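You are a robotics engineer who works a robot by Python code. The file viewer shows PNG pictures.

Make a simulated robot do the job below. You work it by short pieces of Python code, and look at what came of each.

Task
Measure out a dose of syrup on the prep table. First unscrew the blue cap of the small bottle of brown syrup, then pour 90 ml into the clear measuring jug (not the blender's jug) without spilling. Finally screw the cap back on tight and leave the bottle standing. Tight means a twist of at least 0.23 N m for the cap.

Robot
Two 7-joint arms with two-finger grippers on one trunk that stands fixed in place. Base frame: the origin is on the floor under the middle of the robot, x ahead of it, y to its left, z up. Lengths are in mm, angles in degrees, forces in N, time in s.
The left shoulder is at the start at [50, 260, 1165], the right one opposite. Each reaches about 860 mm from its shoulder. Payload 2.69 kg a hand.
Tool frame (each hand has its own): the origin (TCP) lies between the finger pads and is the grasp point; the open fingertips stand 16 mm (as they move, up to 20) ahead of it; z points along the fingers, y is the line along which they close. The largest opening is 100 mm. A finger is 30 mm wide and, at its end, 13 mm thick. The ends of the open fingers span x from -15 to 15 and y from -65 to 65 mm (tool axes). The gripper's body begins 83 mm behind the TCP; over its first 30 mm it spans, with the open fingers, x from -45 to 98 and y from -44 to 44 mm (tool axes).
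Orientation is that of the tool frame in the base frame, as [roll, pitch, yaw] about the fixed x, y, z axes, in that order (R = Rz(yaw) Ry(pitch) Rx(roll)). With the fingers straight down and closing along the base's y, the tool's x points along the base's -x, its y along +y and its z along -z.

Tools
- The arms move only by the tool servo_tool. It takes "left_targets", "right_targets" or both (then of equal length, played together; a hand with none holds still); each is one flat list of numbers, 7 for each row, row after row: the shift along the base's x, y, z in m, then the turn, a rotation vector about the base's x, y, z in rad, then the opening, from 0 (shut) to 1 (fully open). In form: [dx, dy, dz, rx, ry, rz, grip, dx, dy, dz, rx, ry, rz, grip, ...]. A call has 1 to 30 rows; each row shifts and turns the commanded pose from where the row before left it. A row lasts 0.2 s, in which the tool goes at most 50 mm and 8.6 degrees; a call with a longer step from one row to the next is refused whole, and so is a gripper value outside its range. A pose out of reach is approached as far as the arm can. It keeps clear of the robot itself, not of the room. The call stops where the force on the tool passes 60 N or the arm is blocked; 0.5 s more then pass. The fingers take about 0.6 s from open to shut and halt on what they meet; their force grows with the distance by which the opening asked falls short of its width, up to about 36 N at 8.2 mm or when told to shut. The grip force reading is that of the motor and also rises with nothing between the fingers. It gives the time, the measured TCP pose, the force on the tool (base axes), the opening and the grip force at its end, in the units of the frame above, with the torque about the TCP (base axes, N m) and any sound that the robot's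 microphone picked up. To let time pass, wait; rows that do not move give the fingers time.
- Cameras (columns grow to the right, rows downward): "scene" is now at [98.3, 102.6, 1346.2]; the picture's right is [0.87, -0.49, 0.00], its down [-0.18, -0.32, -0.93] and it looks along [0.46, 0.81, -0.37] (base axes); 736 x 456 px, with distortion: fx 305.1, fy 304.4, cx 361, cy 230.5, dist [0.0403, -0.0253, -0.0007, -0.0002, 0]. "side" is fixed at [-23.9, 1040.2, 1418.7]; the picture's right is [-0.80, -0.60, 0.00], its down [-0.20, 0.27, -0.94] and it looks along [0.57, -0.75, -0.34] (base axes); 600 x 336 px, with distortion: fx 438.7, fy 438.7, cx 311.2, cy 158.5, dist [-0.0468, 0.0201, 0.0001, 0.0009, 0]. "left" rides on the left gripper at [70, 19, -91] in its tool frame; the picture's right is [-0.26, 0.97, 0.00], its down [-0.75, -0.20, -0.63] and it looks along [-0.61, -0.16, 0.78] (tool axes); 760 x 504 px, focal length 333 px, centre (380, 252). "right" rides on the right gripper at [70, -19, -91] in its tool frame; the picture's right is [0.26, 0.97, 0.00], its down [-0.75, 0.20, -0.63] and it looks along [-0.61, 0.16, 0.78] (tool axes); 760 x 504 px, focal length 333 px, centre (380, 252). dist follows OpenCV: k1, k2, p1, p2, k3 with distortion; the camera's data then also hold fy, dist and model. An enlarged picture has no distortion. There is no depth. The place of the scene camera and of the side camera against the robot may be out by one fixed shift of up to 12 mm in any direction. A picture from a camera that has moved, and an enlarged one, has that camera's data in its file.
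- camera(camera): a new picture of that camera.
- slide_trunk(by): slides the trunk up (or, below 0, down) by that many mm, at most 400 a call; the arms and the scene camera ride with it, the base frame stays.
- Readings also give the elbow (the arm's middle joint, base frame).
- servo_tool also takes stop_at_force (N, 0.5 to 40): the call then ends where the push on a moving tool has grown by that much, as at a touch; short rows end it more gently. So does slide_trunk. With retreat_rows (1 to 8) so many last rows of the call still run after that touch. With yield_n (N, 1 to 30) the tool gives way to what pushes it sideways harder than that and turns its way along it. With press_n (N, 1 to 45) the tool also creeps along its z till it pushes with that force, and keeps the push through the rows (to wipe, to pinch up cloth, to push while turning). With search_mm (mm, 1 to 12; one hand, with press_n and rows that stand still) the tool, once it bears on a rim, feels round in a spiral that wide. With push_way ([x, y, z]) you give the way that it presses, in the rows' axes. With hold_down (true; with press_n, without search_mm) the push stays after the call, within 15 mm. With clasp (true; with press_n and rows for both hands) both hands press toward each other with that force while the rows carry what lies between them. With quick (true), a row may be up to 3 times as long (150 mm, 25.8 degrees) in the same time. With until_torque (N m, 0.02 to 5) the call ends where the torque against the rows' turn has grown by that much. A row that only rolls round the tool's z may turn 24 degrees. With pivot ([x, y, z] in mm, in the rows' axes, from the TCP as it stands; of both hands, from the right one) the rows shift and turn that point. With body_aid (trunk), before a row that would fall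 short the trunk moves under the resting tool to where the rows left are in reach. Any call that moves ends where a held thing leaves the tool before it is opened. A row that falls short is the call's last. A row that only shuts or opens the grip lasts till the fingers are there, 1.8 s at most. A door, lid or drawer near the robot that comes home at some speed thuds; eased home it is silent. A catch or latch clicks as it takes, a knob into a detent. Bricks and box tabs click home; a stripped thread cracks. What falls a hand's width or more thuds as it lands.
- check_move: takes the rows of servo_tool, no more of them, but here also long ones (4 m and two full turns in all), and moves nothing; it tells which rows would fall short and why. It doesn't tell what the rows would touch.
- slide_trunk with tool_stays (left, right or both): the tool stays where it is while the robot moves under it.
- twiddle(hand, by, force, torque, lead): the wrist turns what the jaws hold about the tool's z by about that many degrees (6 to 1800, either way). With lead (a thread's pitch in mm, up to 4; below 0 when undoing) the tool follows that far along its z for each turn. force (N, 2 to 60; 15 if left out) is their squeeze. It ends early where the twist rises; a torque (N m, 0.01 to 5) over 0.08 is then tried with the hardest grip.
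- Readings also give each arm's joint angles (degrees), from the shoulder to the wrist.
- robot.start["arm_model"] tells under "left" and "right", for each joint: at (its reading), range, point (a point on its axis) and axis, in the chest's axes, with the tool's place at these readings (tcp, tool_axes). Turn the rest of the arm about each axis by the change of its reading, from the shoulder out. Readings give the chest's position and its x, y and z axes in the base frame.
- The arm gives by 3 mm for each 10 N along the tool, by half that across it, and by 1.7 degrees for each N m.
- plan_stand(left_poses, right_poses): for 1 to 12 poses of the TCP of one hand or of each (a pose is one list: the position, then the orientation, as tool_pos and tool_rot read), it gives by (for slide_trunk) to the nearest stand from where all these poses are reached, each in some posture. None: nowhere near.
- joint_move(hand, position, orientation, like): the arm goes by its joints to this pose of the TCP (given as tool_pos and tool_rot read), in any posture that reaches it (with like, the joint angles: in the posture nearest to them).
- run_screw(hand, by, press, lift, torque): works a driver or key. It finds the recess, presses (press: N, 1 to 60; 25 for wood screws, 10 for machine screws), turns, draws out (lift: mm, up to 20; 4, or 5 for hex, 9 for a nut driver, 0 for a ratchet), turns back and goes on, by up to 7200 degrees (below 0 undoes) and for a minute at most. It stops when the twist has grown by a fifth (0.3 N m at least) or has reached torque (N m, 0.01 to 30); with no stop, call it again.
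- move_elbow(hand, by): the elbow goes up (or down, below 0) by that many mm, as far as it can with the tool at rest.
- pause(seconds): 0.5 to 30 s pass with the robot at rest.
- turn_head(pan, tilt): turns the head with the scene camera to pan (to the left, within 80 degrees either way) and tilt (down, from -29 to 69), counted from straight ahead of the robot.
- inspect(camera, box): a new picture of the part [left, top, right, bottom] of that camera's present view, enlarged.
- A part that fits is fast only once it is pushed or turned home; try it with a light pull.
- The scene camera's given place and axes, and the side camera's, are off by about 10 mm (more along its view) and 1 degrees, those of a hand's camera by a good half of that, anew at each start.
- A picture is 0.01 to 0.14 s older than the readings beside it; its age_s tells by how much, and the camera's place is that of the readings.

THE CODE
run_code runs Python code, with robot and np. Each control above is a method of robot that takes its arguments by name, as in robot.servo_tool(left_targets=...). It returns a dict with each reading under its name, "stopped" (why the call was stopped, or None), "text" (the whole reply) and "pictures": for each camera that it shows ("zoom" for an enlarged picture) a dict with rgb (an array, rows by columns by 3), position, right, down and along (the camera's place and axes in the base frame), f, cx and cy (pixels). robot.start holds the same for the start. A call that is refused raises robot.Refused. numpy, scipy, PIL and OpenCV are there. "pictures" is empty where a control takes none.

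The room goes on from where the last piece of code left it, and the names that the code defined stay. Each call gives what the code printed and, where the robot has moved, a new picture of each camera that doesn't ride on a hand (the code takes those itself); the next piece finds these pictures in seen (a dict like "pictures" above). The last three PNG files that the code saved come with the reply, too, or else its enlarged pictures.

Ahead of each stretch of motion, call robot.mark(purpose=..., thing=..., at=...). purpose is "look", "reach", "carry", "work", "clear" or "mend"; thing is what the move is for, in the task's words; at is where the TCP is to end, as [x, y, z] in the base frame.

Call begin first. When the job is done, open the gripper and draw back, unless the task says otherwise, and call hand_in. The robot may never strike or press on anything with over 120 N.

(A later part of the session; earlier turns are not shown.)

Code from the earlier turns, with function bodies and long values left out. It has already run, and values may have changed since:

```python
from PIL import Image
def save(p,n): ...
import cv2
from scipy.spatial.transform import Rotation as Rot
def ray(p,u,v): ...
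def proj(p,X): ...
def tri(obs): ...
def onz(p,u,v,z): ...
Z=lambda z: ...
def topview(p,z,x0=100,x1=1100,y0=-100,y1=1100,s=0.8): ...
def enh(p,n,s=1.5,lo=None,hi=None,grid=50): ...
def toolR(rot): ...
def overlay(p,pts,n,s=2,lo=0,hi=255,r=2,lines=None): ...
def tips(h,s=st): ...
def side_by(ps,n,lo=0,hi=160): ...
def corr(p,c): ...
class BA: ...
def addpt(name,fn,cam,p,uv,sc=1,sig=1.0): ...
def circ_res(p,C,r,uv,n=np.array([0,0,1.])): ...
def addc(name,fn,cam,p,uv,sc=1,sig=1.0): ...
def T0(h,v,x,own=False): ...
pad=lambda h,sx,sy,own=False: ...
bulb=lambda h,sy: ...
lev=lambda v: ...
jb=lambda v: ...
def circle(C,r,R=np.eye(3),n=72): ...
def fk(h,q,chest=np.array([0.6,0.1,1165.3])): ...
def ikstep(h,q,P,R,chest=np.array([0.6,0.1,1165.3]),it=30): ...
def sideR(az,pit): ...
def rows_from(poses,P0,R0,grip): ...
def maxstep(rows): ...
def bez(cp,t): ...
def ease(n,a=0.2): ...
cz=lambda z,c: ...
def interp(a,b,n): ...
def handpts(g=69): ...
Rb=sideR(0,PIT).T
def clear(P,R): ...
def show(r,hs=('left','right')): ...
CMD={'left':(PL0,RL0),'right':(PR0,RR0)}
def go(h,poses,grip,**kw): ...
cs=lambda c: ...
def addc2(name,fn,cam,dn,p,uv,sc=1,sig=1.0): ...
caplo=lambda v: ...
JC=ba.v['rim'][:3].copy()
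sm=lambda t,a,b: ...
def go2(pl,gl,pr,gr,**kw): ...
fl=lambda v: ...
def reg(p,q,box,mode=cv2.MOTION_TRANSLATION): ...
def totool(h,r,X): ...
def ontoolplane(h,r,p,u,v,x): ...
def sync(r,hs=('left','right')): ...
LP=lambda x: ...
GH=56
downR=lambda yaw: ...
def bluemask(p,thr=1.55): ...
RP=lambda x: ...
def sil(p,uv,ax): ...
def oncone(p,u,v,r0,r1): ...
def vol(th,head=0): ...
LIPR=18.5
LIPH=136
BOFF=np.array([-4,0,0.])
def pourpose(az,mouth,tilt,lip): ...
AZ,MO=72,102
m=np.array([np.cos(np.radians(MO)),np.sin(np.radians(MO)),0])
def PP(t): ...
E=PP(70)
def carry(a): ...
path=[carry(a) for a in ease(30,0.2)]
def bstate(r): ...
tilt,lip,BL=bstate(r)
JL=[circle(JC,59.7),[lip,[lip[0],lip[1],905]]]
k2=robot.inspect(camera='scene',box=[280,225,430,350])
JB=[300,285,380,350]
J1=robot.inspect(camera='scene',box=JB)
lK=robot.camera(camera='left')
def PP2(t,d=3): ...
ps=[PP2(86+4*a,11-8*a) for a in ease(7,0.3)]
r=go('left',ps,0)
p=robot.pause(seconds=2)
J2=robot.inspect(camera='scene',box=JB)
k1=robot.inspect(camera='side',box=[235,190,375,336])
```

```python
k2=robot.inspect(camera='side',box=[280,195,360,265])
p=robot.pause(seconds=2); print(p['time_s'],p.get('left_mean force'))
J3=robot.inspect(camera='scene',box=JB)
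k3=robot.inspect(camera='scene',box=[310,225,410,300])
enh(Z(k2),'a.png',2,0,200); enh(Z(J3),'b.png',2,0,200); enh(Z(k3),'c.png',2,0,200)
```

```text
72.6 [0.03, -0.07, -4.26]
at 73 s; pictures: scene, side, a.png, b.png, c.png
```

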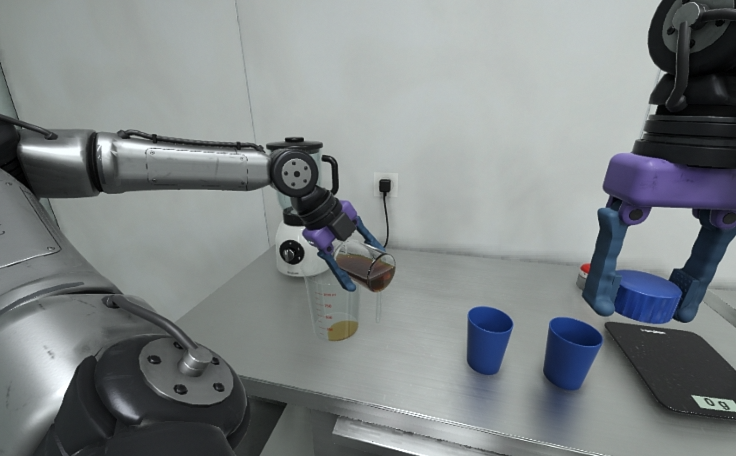

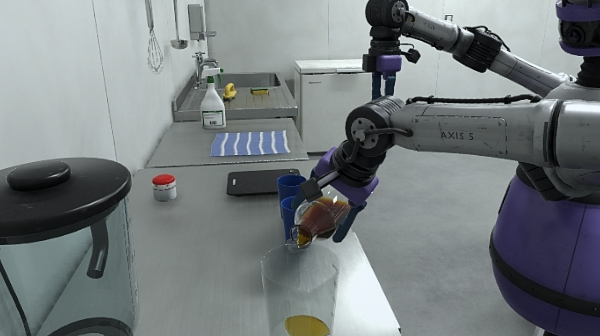

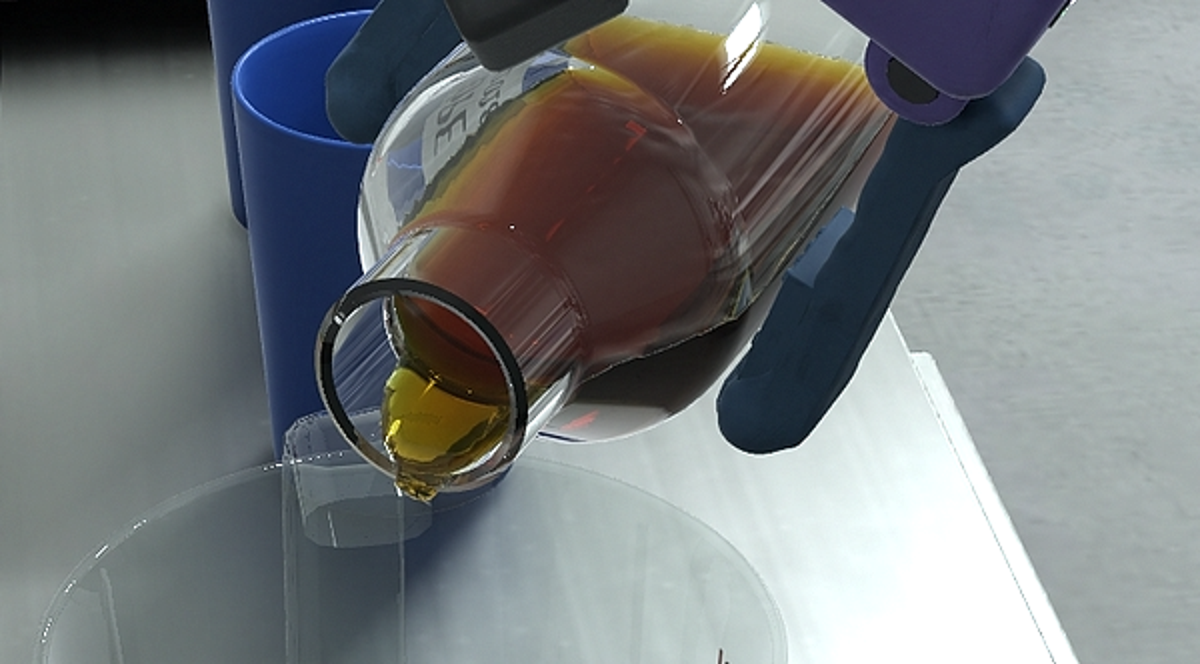

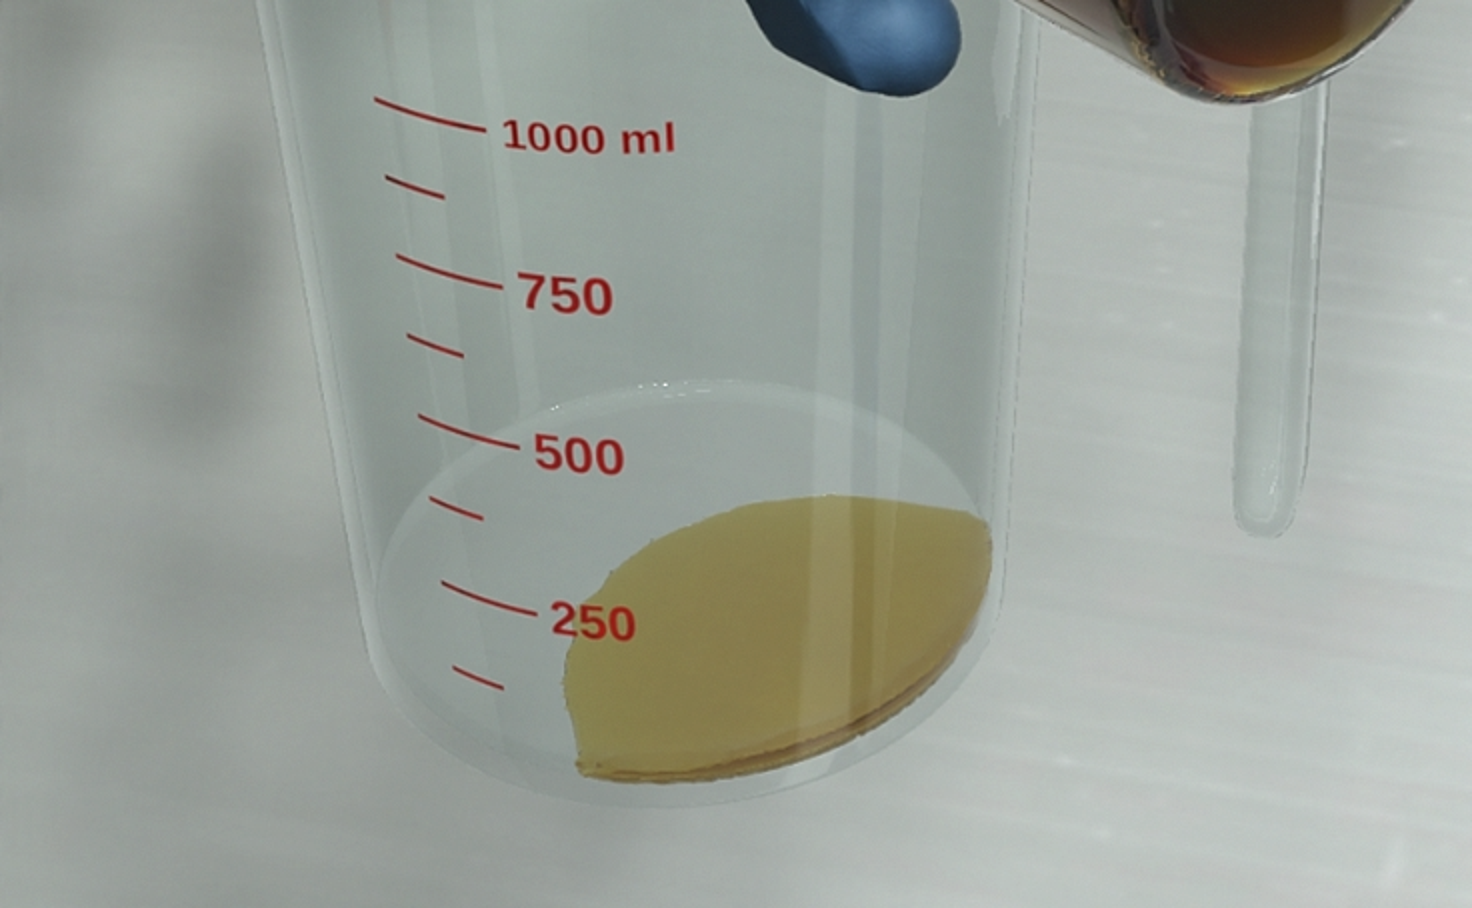

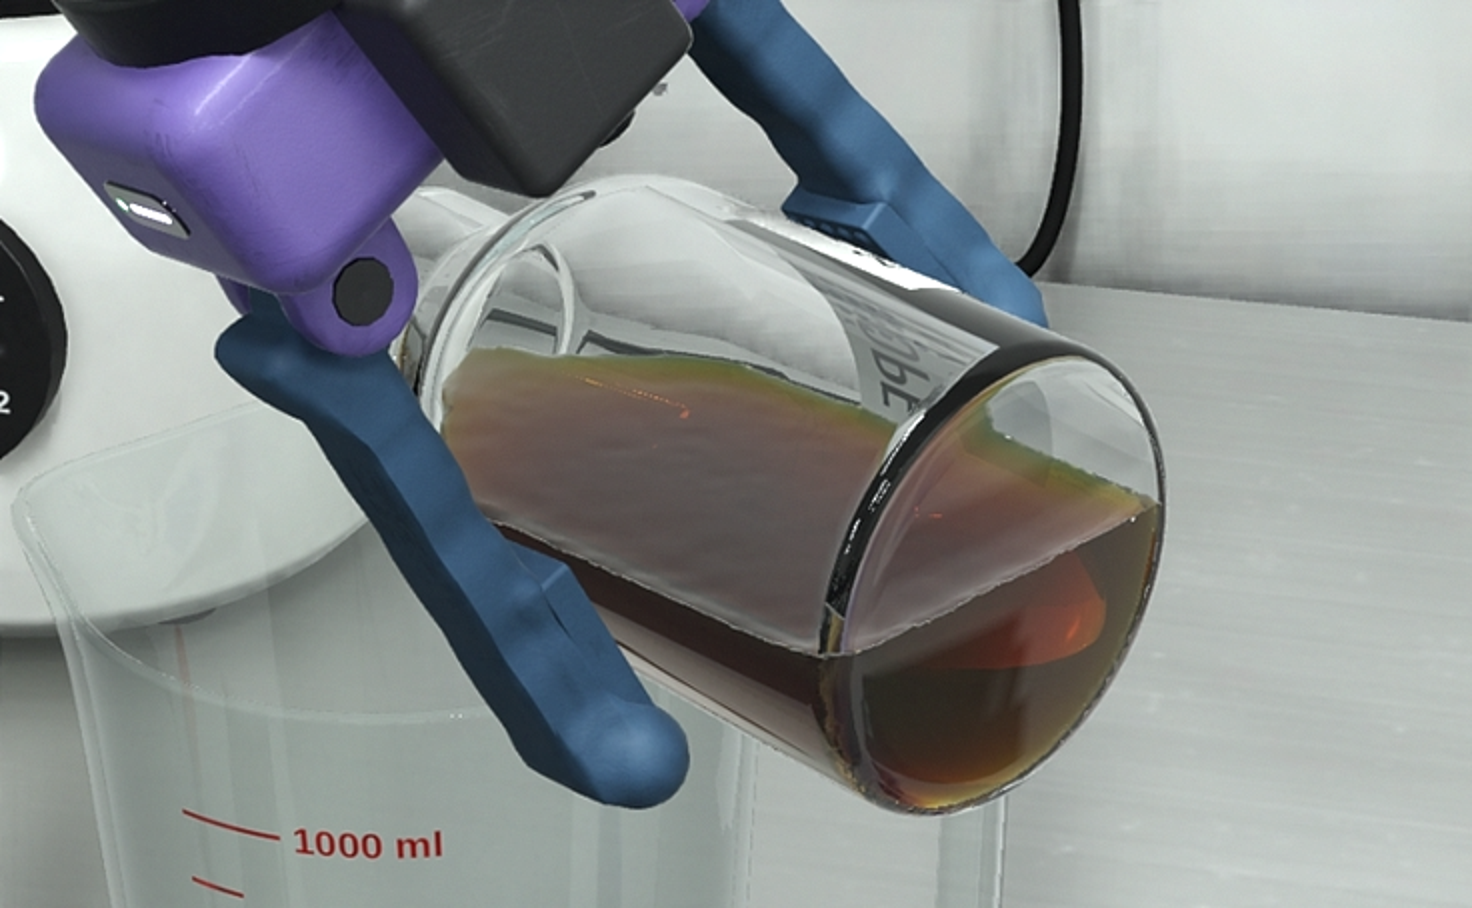

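```python
rin_j=lambda z:48.2+(z-904.2)*0.069
def jlines(p,vs=(0,90,125)):
    return [circle([JC[0],JC[1],z],rin_j(z)) for z in np.interp(vs,[0,45,90,125],[904.2,910.3,916.3,920.9])]
def PP2(t,d=3):
    h=np.interp(t,[70,76,82,88,94,100,110],[56,44,35.5,28.5,24,20,14]); return pourpose(AZ,MO,t,JC-m*d+[0,0,h])
print([(t,tuple(map(float,clear(*PP2(t))))) for t in (90,94,98,102,106,110)])
print(robot.check_move(left_targets=rows_from([PP2(t) for t in(94,98,102,106,110)],*CMD['left'],0))['text'])
ps=[PP2(t) for t in np.linspace(90,94,13)[1:]]
r=go('left',ps,0)
J4=robot.inspect(camera='scene',box=JB)
k1=robot.inspect(camera='side',box=[235,190,375,336])
show(r,['left']); print(bstate(r)[0],bstate(r)[1]-JC)
save(Z(k1),'a.png'); overlay(cz(J4,'scene'),None,'b.png',2,0,200,lines=jlines(0))
```

```text
[(90, (9.0, 19.7)), (94, (9.9, 21.3)), (98, (11.1, 22.7)), (102, (12.2, 24.0)), (106, (13.5, 25.2)), (110, (14.9, 26.4))]
every row is in reach
t 75.2 stopped None chest [0.3, 0.2, 1165.8]
left [348.0, 513.5, 1089.3] [149.0, 14.3, 95.8] F [0.3, -0.6, -3.9] T [-0.03, 0.01, 0.02] gap 71.1 34.5 
   q [50.9, 125.5, -50.8, 121.0, 121.7, -51.2, -82.4] elb [-80.0, 540.3, 1288.1]
>> left joints allow a turn about the tool's z of: [90.0, -290.0]
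93.95128332675127 [ 0.72877051 -1.66266571 23.47979673]
at 75 s; pictures: scene, side, a.png, b.png
```

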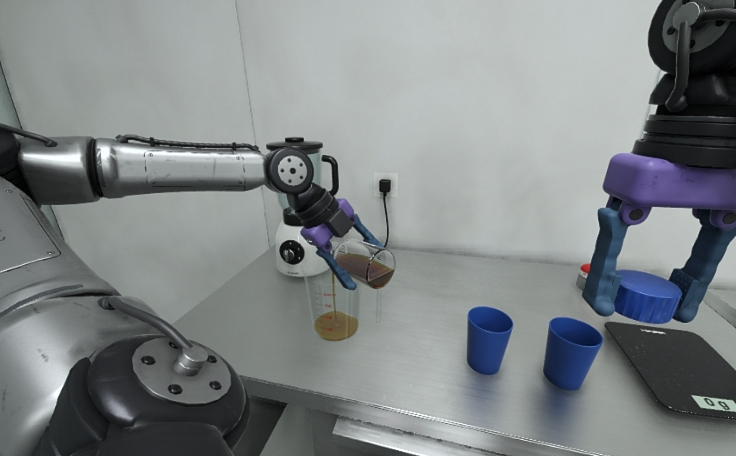

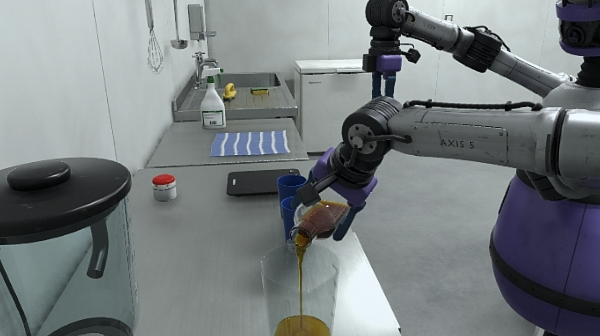

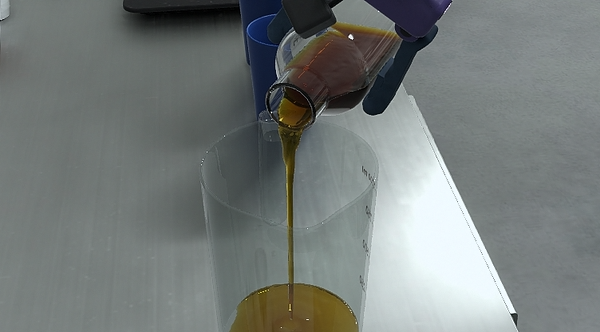

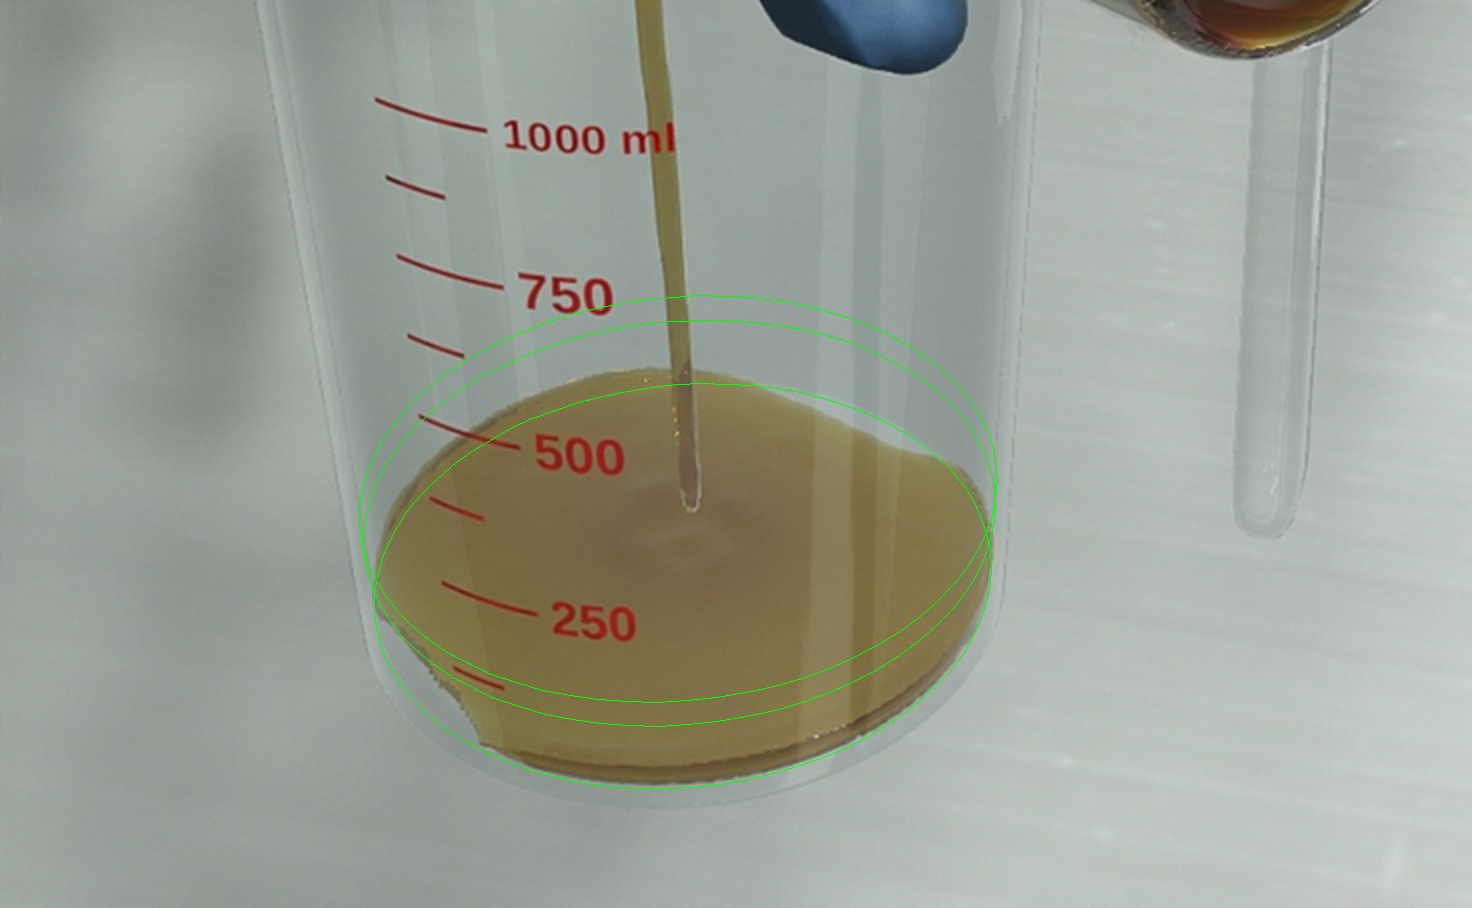

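```python
def jlevel(J):
    p=cz(J,'scene'); a=np.asarray(p['rgb']).astype(np.float32); y=cv2.GaussianBlur((a[...,0]-a[...,2])/(a[...,0]+a[...,2]+1),(0,0),0.7)
    ang=np.radians(np.r_[np.arange(25,58,3),np.arange(80,104,3)]); zs=np.arange(930,898,-0.1)
    X=np.stack([JC[0]+rin_j(zs)[None]*np.cos(ang)[:,None],JC[1]+rin_j(zs)[None]*np.sin(ang)[:,None],np.tile(zs,(len(ang),1))],-1)
    uv=proj(p,X.reshape(-1,3)).reshape(len(ang),len(zs),2).astype(np.float32)
    v=cv2.remap(y,uv[...,0]-0.5,uv[...,1]-0.5,cv2.INTER_LINEAR)
    z=zs[np.argmax(v>0.09,1)]; zm=np.median(z)
    return zm,np.interp(zm,[904.2,910.3,916.3,920.9,937],[0,45,90,125,250]),np.round(z,1)
J5=robot.inspect(camera='scene',box=JB); lv=jlevel(J5); print(lv)
if lv[1]>70:
    r=go('left',[PP2(t) for t in(91,86,81,78)],0); show(r,['left'])
else:
    p=robot.pause(seconds=0.6); print(p['time_s'])
J6=robot.inspect(camera='scene',box=JB); lv=jlevel(J6); print(lv)
if lv[1]>66 and bstate(r)[0]>90:
    r=go('left',[PP2(t) for t in(91,86,81,78)],0); show(r,['left'])
overlay(cz(J5,'scene'),None,'a.png',1,0,200,lines=jlines(0)); overlay(cz(J6,'scene'),None,'b.png',2,0,200,lines=jlines(0))
```

```text
(np.float64(911.7999999999959), np.float64(56.249999999969305), array([911.6, 911.6, 911.4, 911.6, 911.6, 911.9, 912.1, 912.1, 911.9,
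       928.3, 911.5, 926.6, 924. , 928.3, 911.7, 930. , 911.7, 911.8,
       911.8]))
78.2
(np.float64(912.599999999996), np.float64(62.24999999997067), array([912.5, 912.3, 912.3, 912.3, 912.3, 912.9, 913.1, 913.1, 912.8,
       912.2, 911.9, 926.6, 924. , 928.3, 912.4, 930. , 912. , 930. ,
       912.6]))
at 78 s; pictures: scene, side, a.png, b.png
```

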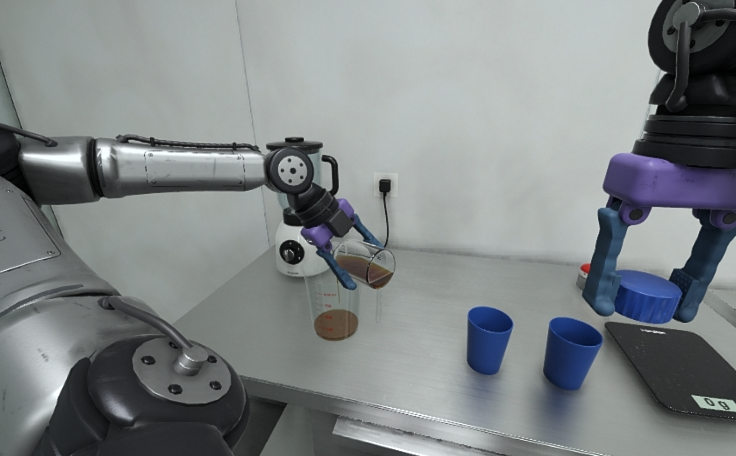

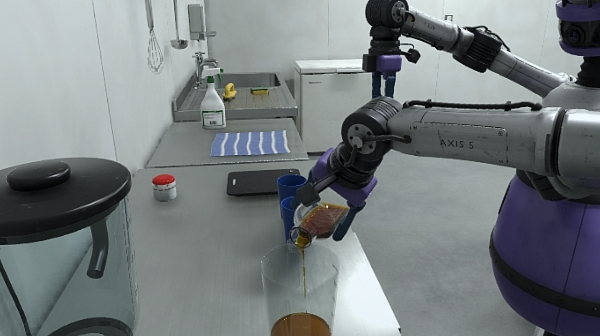

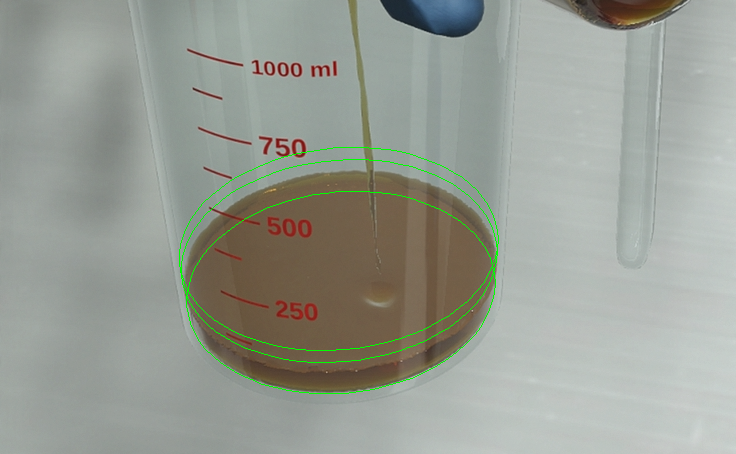

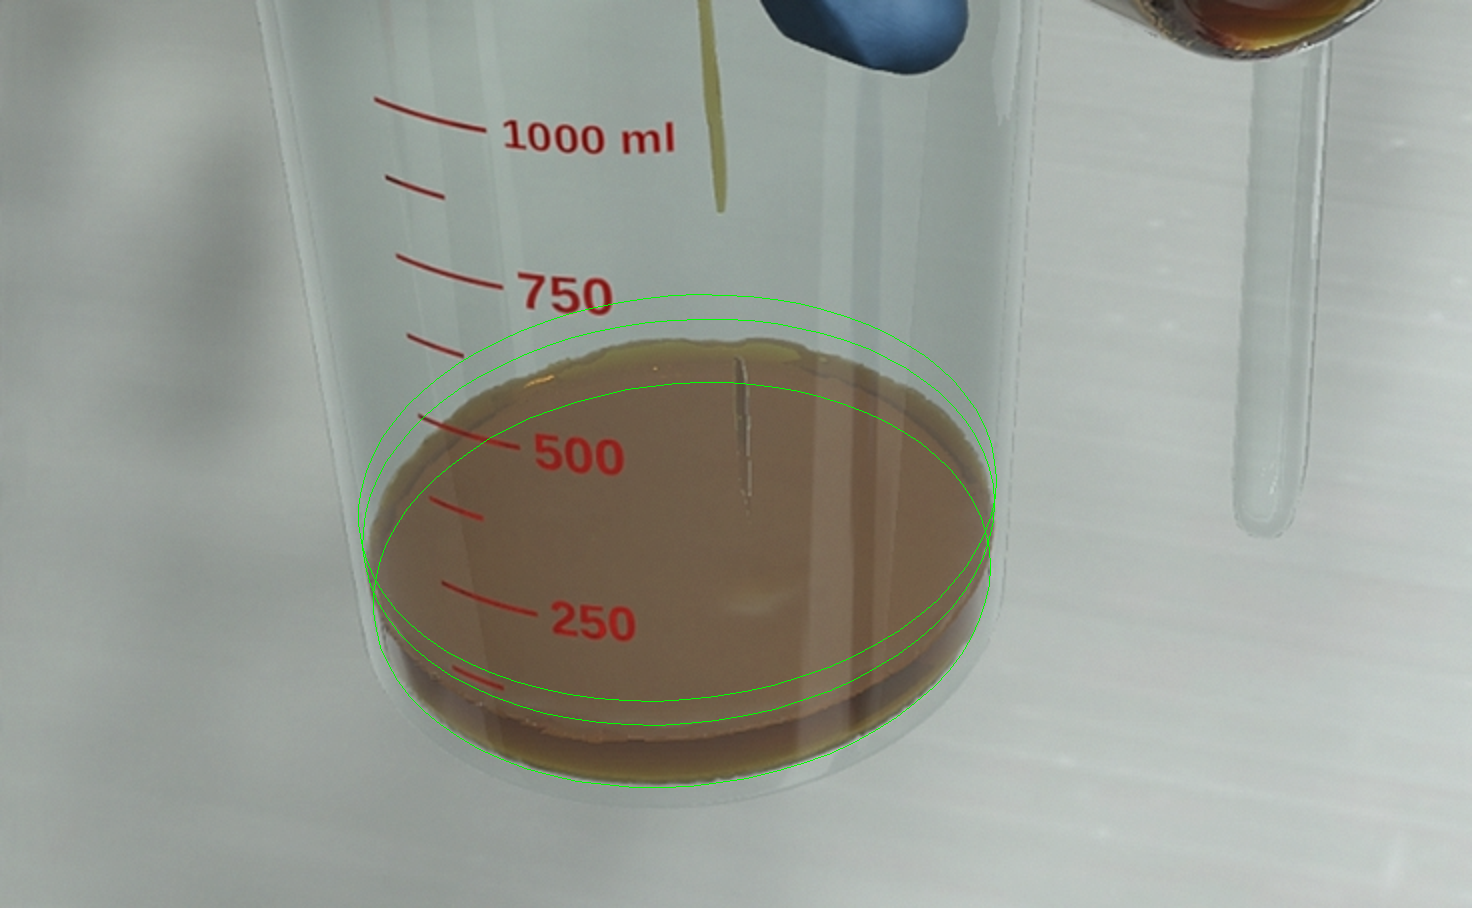

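```python
J7=robot.inspect(camera='scene',box=JB); lv=jlevel(J7); print(lv)
if np.median(lv[2][:9])>915.3:
    r=go('left',[PP2(t) for t in(91,86,81,78)],0); show(r,['left'])
p=robot.pause(seconds=1); print(p['time_s'],p.get('left_mean force'))
J8=robot.inspect(camera='scene',box=JB); print(jlevel(J8))
k3b=robot.inspect(camera='scene',box=[310,225,410,300]); k4=robot.inspect(camera='side',box=[255,290,345,336]); rL=p
overlay(cz(J8,'scene'),None,'a.png',2,0,200,lines=jlines(0)); enh(Z(k3b),'b.png',2,0,200); overlay(cz(k4,'side'),None,'c.png',2,0,200,lines=jlines(0))
```

```text
(np.float64(910.9999999999957), np.float64(50.24999999996794), array([910.8, 909.6, 909.6, 909.8, 911. , 911.2, 910.8, 910.8, 911. ,
       910.8, 910.8, 926.6, 924. , 928.3, 911.1, 930. , 911.3, 930. ,
       911.1]))
80.9 [0.04, -0.18, -3.24]
(np.float64(910.8999999999957), np.float64(49.49999999996777), array([910.8, 909.7, 909.7, 909.4, 910.8, 910.9, 910.8, 911. , 911.1,
       910.8, 910.8, 926.6, 924. , 928.3, 911.2, 930. , 911.4, 911.2,
       910.9]))
at 81 s; pictures: scene, side, a.png, b.png, c.png
```

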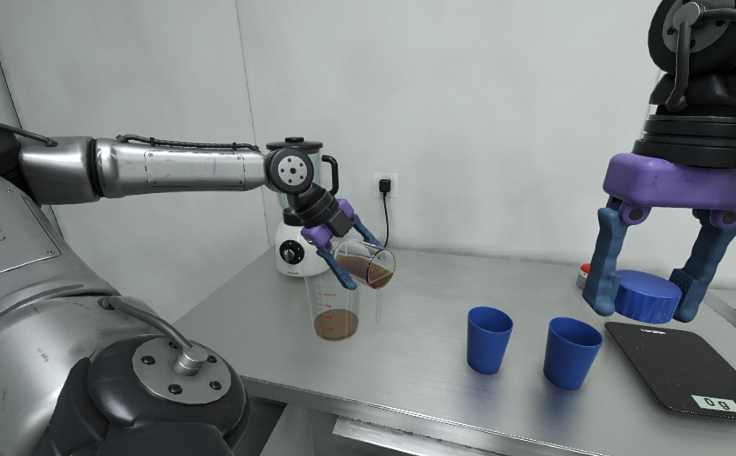

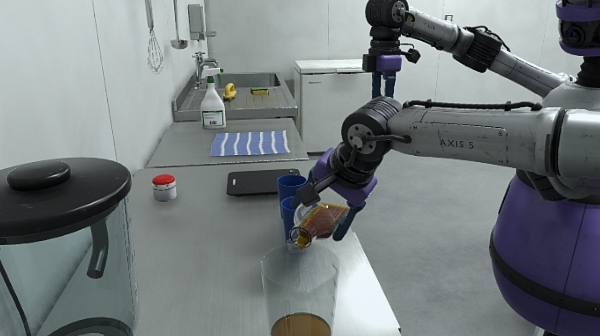

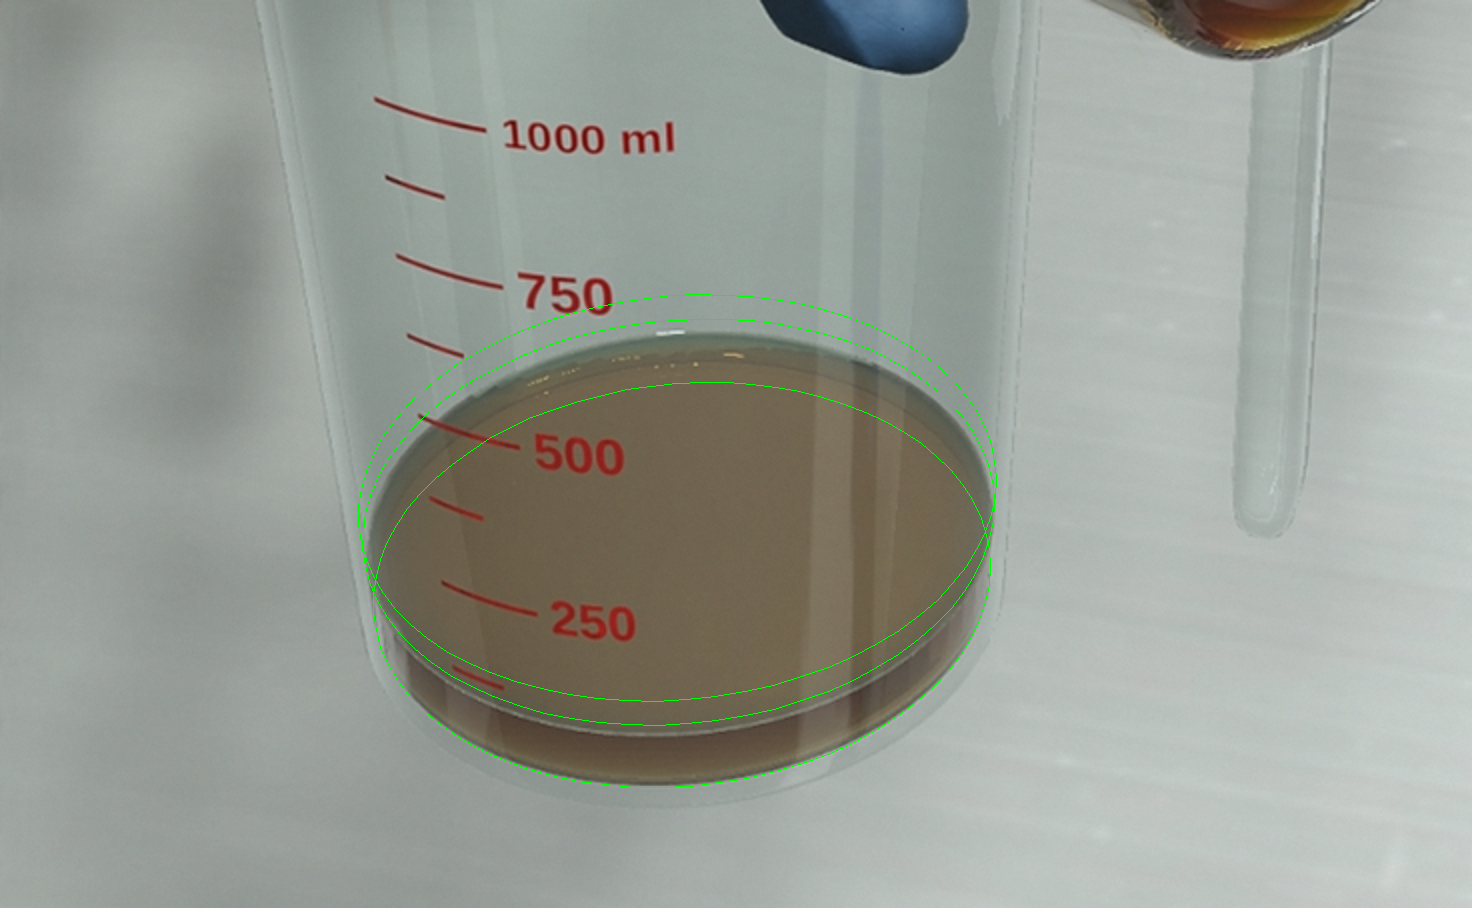

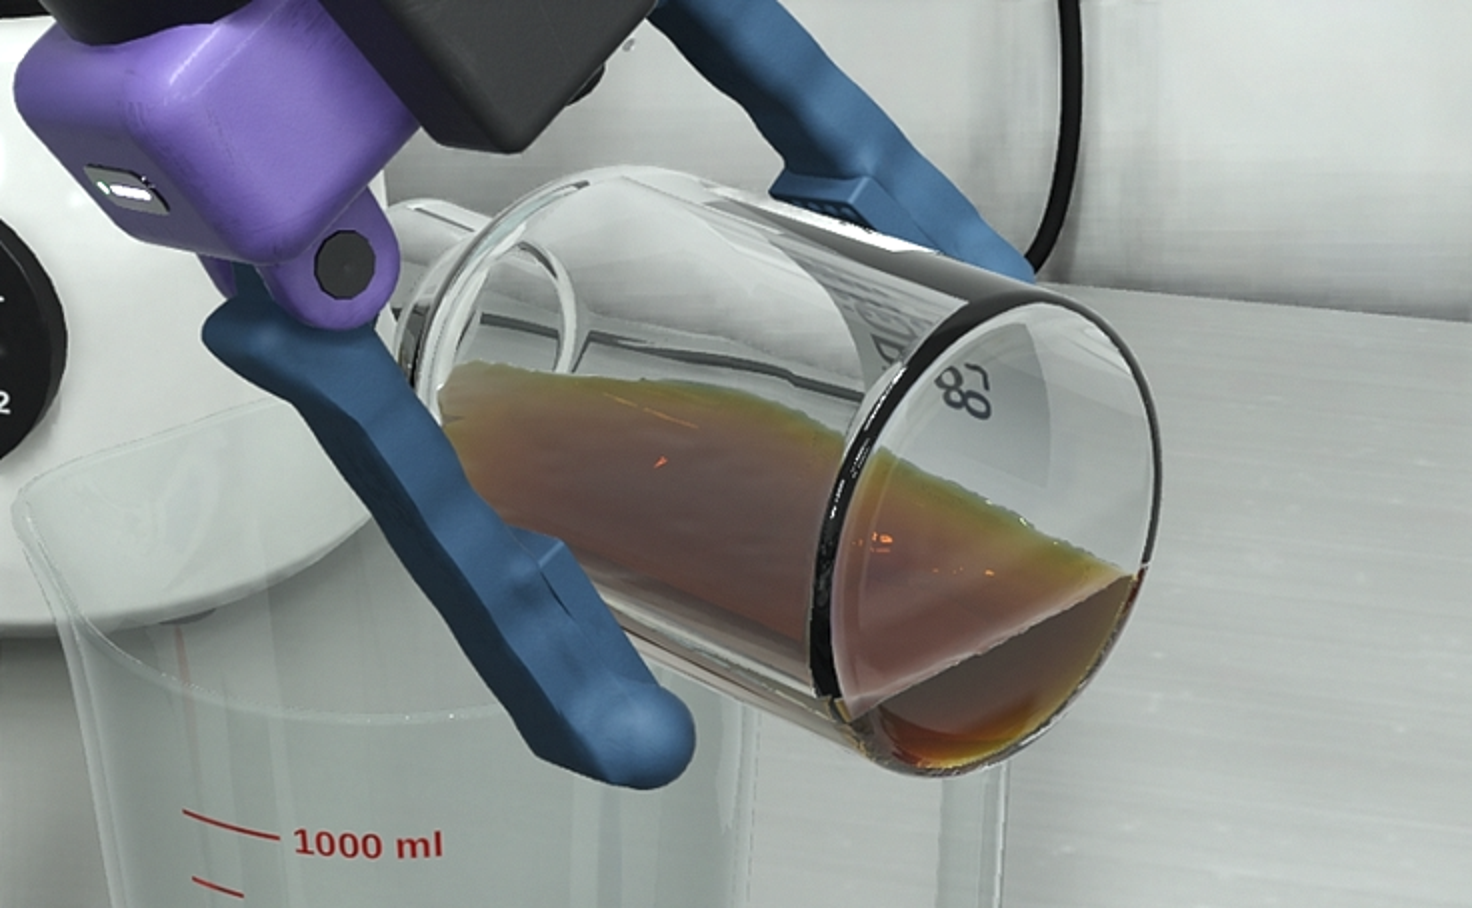

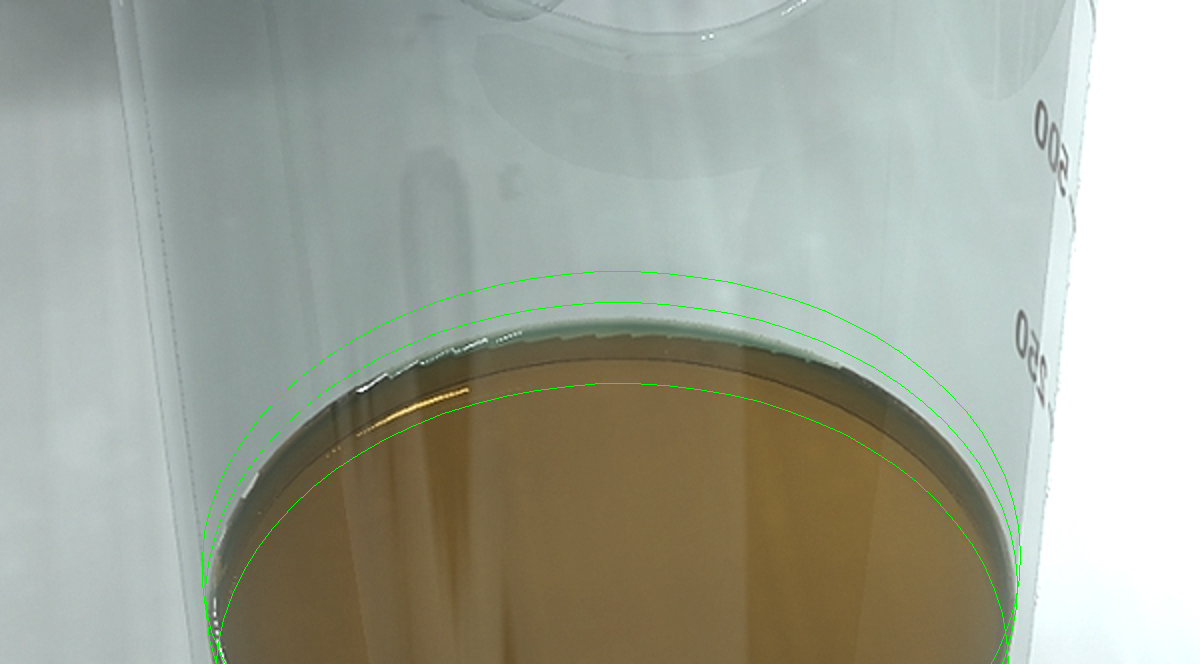

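```python
from scipy.optimize import brentq
def jedge(J):
    p=cz(J,'scene'); a=cv2.GaussianBlur(np.asarray(p['rgb']).astype(np.float32)[...,2],(0,0),0.6)
    ang=np.radians(np.r_[np.arange(15,56,2)]); zs=np.arange(924,905,-0.05)
    X=np.stack([JC[0]+rin_j(zs)[None]*np.cos(ang)[:,None],JC[1]+rin_j(zs)[None]*np.sin(ang)[:,None],np.tile(zs,(len(ang),1))],-1)
    uv=proj(p,X.reshape(-1,3)).reshape(len(ang),len(zs),2).astype(np.float32)
    v=cv2.remap(a,uv[...,0]-0.5,uv[...,1]-0.5,cv2.INTER_LINEAR); v=np.median(v/np.median(v[:,:50],1)[:,None],0)
    return round(float(zs[np.argmax(v<0.88)]),2)
print([jedge(J) for J in(J5,J6,J7,J8)], 'heads',brentq(lambda h:vol(90,h)-138,0,20),brentq(lambda h:vol(94,h)-80,0,20),[round(150-vol(95.6,h)) for h in(7,7.5,8,8.5)])
r=go('left',[PP2(t) for t in np.linspace(94,95.6,6)[1:]],0); print(r['time_s'],bstate(r)[0])
log=[];back=False
for i in range(9):
    J=robot.inspect(camera='scene',box=JB); e=jedge(J); log.append(J); print(i,e)
    if e>=916.2:
        r=go('left',[PP2(t) for t in(92.5,87,82,78)],0); back=True; break
    if i>=4 and abs(e-jedge(log[-3]))<0.08: break
    p=robot.pause(seconds=0.5); print('  t',p['time_s'])
print('back',back)
im=Image.new('RGB',(1500,1362))
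for i,J in enumerate(log): im.paste(Image.fromarray(np.asarray(Z(J)['rgb']).astype(np.uint8)[:,80:580]),((i%3)*500,(i//3)*454))
im.save('a.png')
J9=robot.inspect(camera='scene',box=JB); print(jedge(J9)); overlay(cz(J9,'scene'),None,'b.png',2,0,200,lines=jlines(0))
```

```text
[912.4, 913.05, 913.95, 913.95] heads 10.753555612610201 7.611641041128407 [87, 84, 81, 77]
82.6 95.8299555937885
0 914.05
  t 83.1
1 914.0
  t 83.6
2 914.0
  t 84.1
3 914.0
  t 84.6
4 914.0
back False
913.95
at 85 s; pictures: scene, side, a.png, b.png
```

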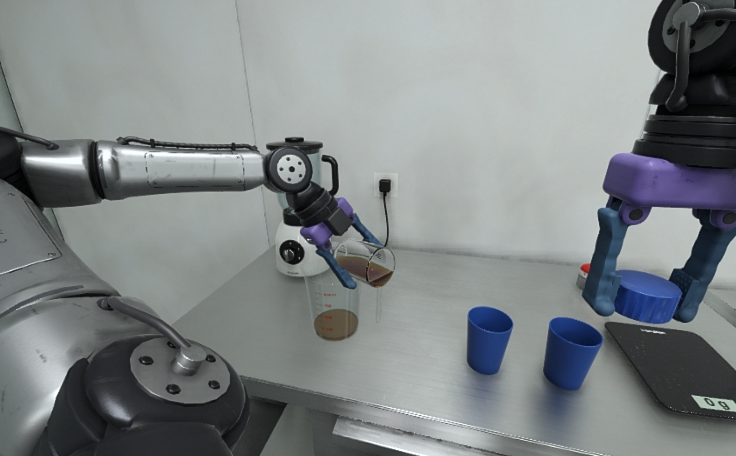

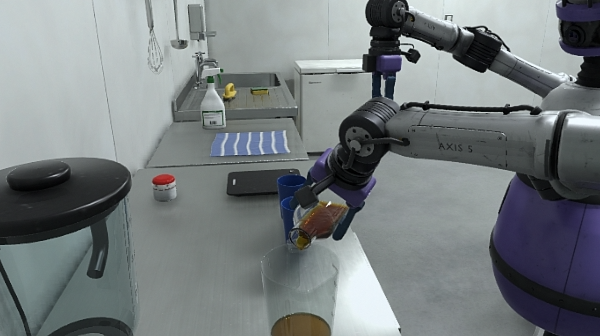

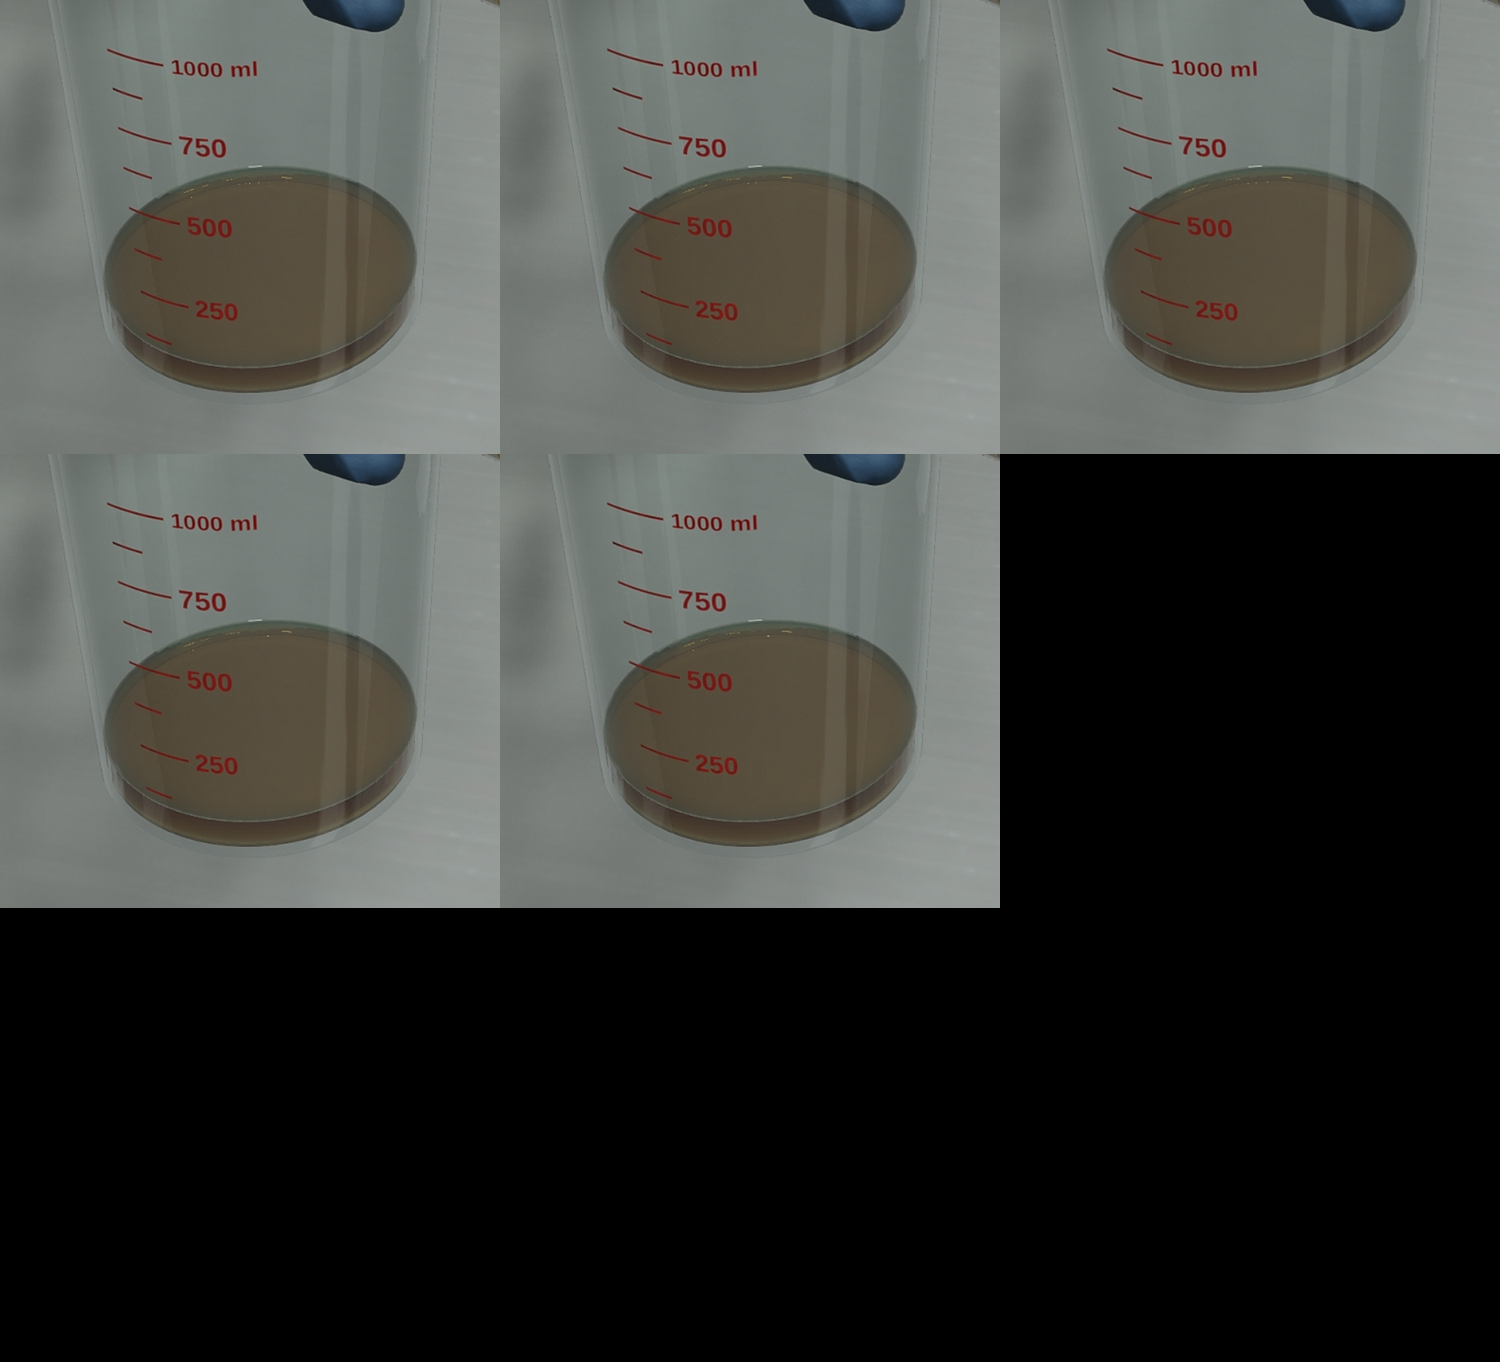

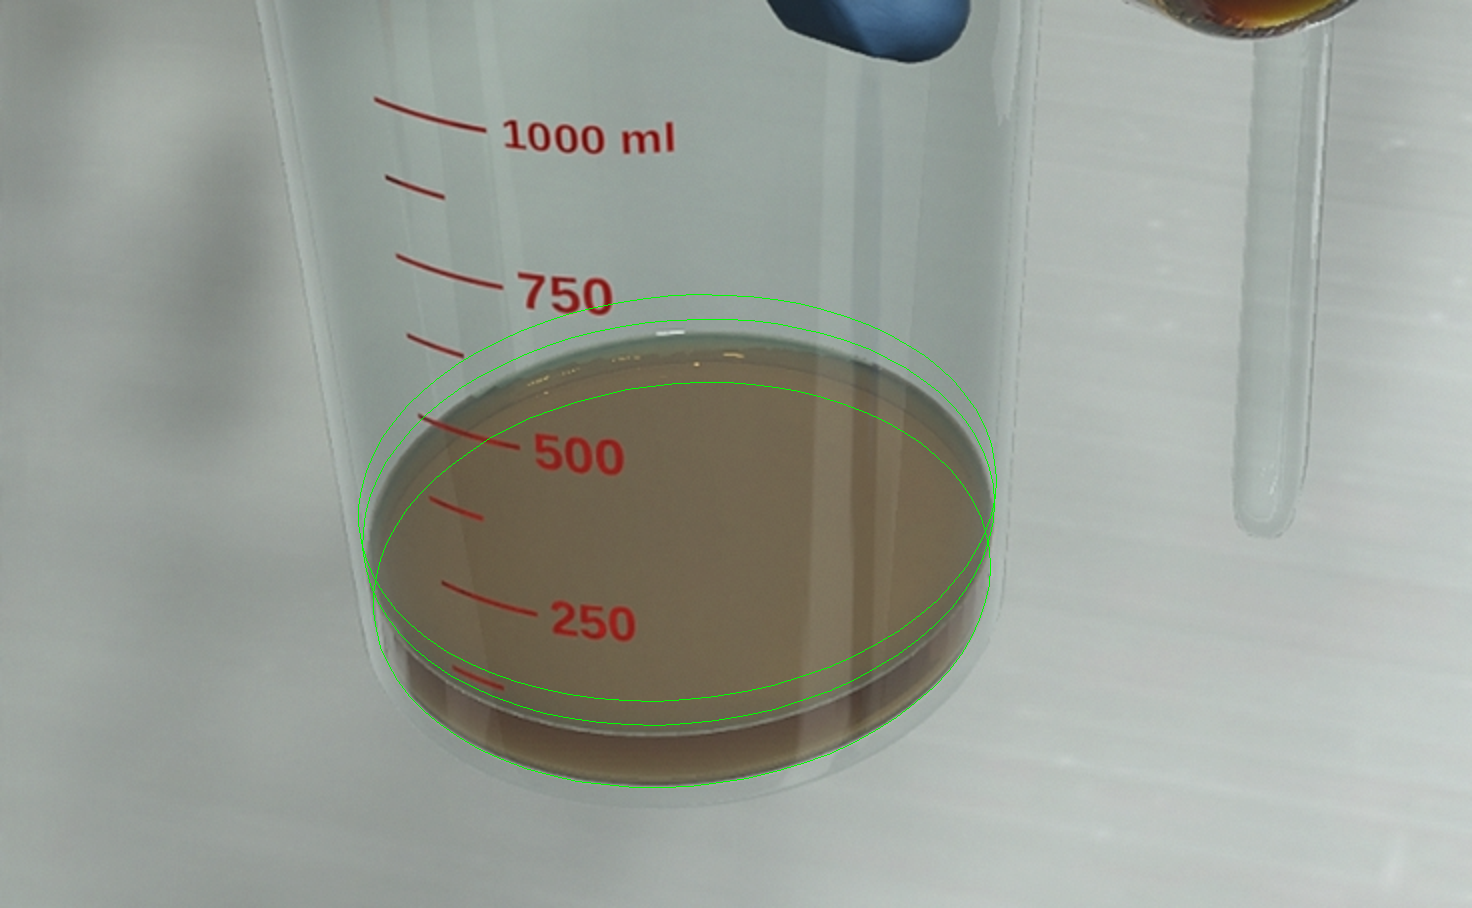

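```python
k3c=robot.inspect(camera='scene',box=[310,225,410,300]); k2c=robot.inspect(camera='side',box=[280,195,360,265]); rM=r
def bframe(r):
    P,R=np.array(r['left_tool_pos']),toolR(r['left_tool_rot']); Q=R@Rb; return P+Q@(BOFF+[0,0,-GH]),Q
def oncyl(p,u,v,O,Q,rad):
    o,d=ray(p,u,v); ol=(o-O)@Q; dl=d@Q
    a=dl[:2]@dl[:2]; b=ol[:2]@dl[:2]; c=ol[:2]@ol[:2]-rad**2; t=(-b-np.sqrt(max(b*b-a*c,0)))/a
    return np.round(ol+t*dl,1),round((o+t*d)[2],1)
r90={'left_tool_pos':[349.1,512.2,1085.9],'left_tool_rot':[149.3,10.3,95.9]}
print('90',[oncyl(cz(k3,'scene'),u/2,v/2,*bframe(r90),34) for u,v in[(500,522),(660,590),(815,654)]])
O1,Q1=bframe(rL); O2,Q2=bframe(rM)
def onbase(p,u,v,O,Q,h=2):
    o,d=ray(p,u,v); ol=(o-O)@Q; dl=d@Q; return ol+dl*(h-ol[2])/dl[2]
ch=np.array([onbase(cz(k3b,'scene'),u/2,v/2,O1,Q1) for u,v in[(852,716),(1130,575)]])
overlay(cz(k3c,'scene'),None,'a.png',2,0,200,lines=[O2+ch@Q2.T]); enh(Z(k2c),'b.png',2,0,200)
```

```text
90 [(array([-13.4,  31.2,  72.7]), np.float64(1085.3)), (array([-16.5,  29.7,  36.9]), np.float64(1088.7)), (array([-19.1,  28.1,   5.7]), np.float64(1091.8))]
at 85 s; pictures: a.png, b.png
```

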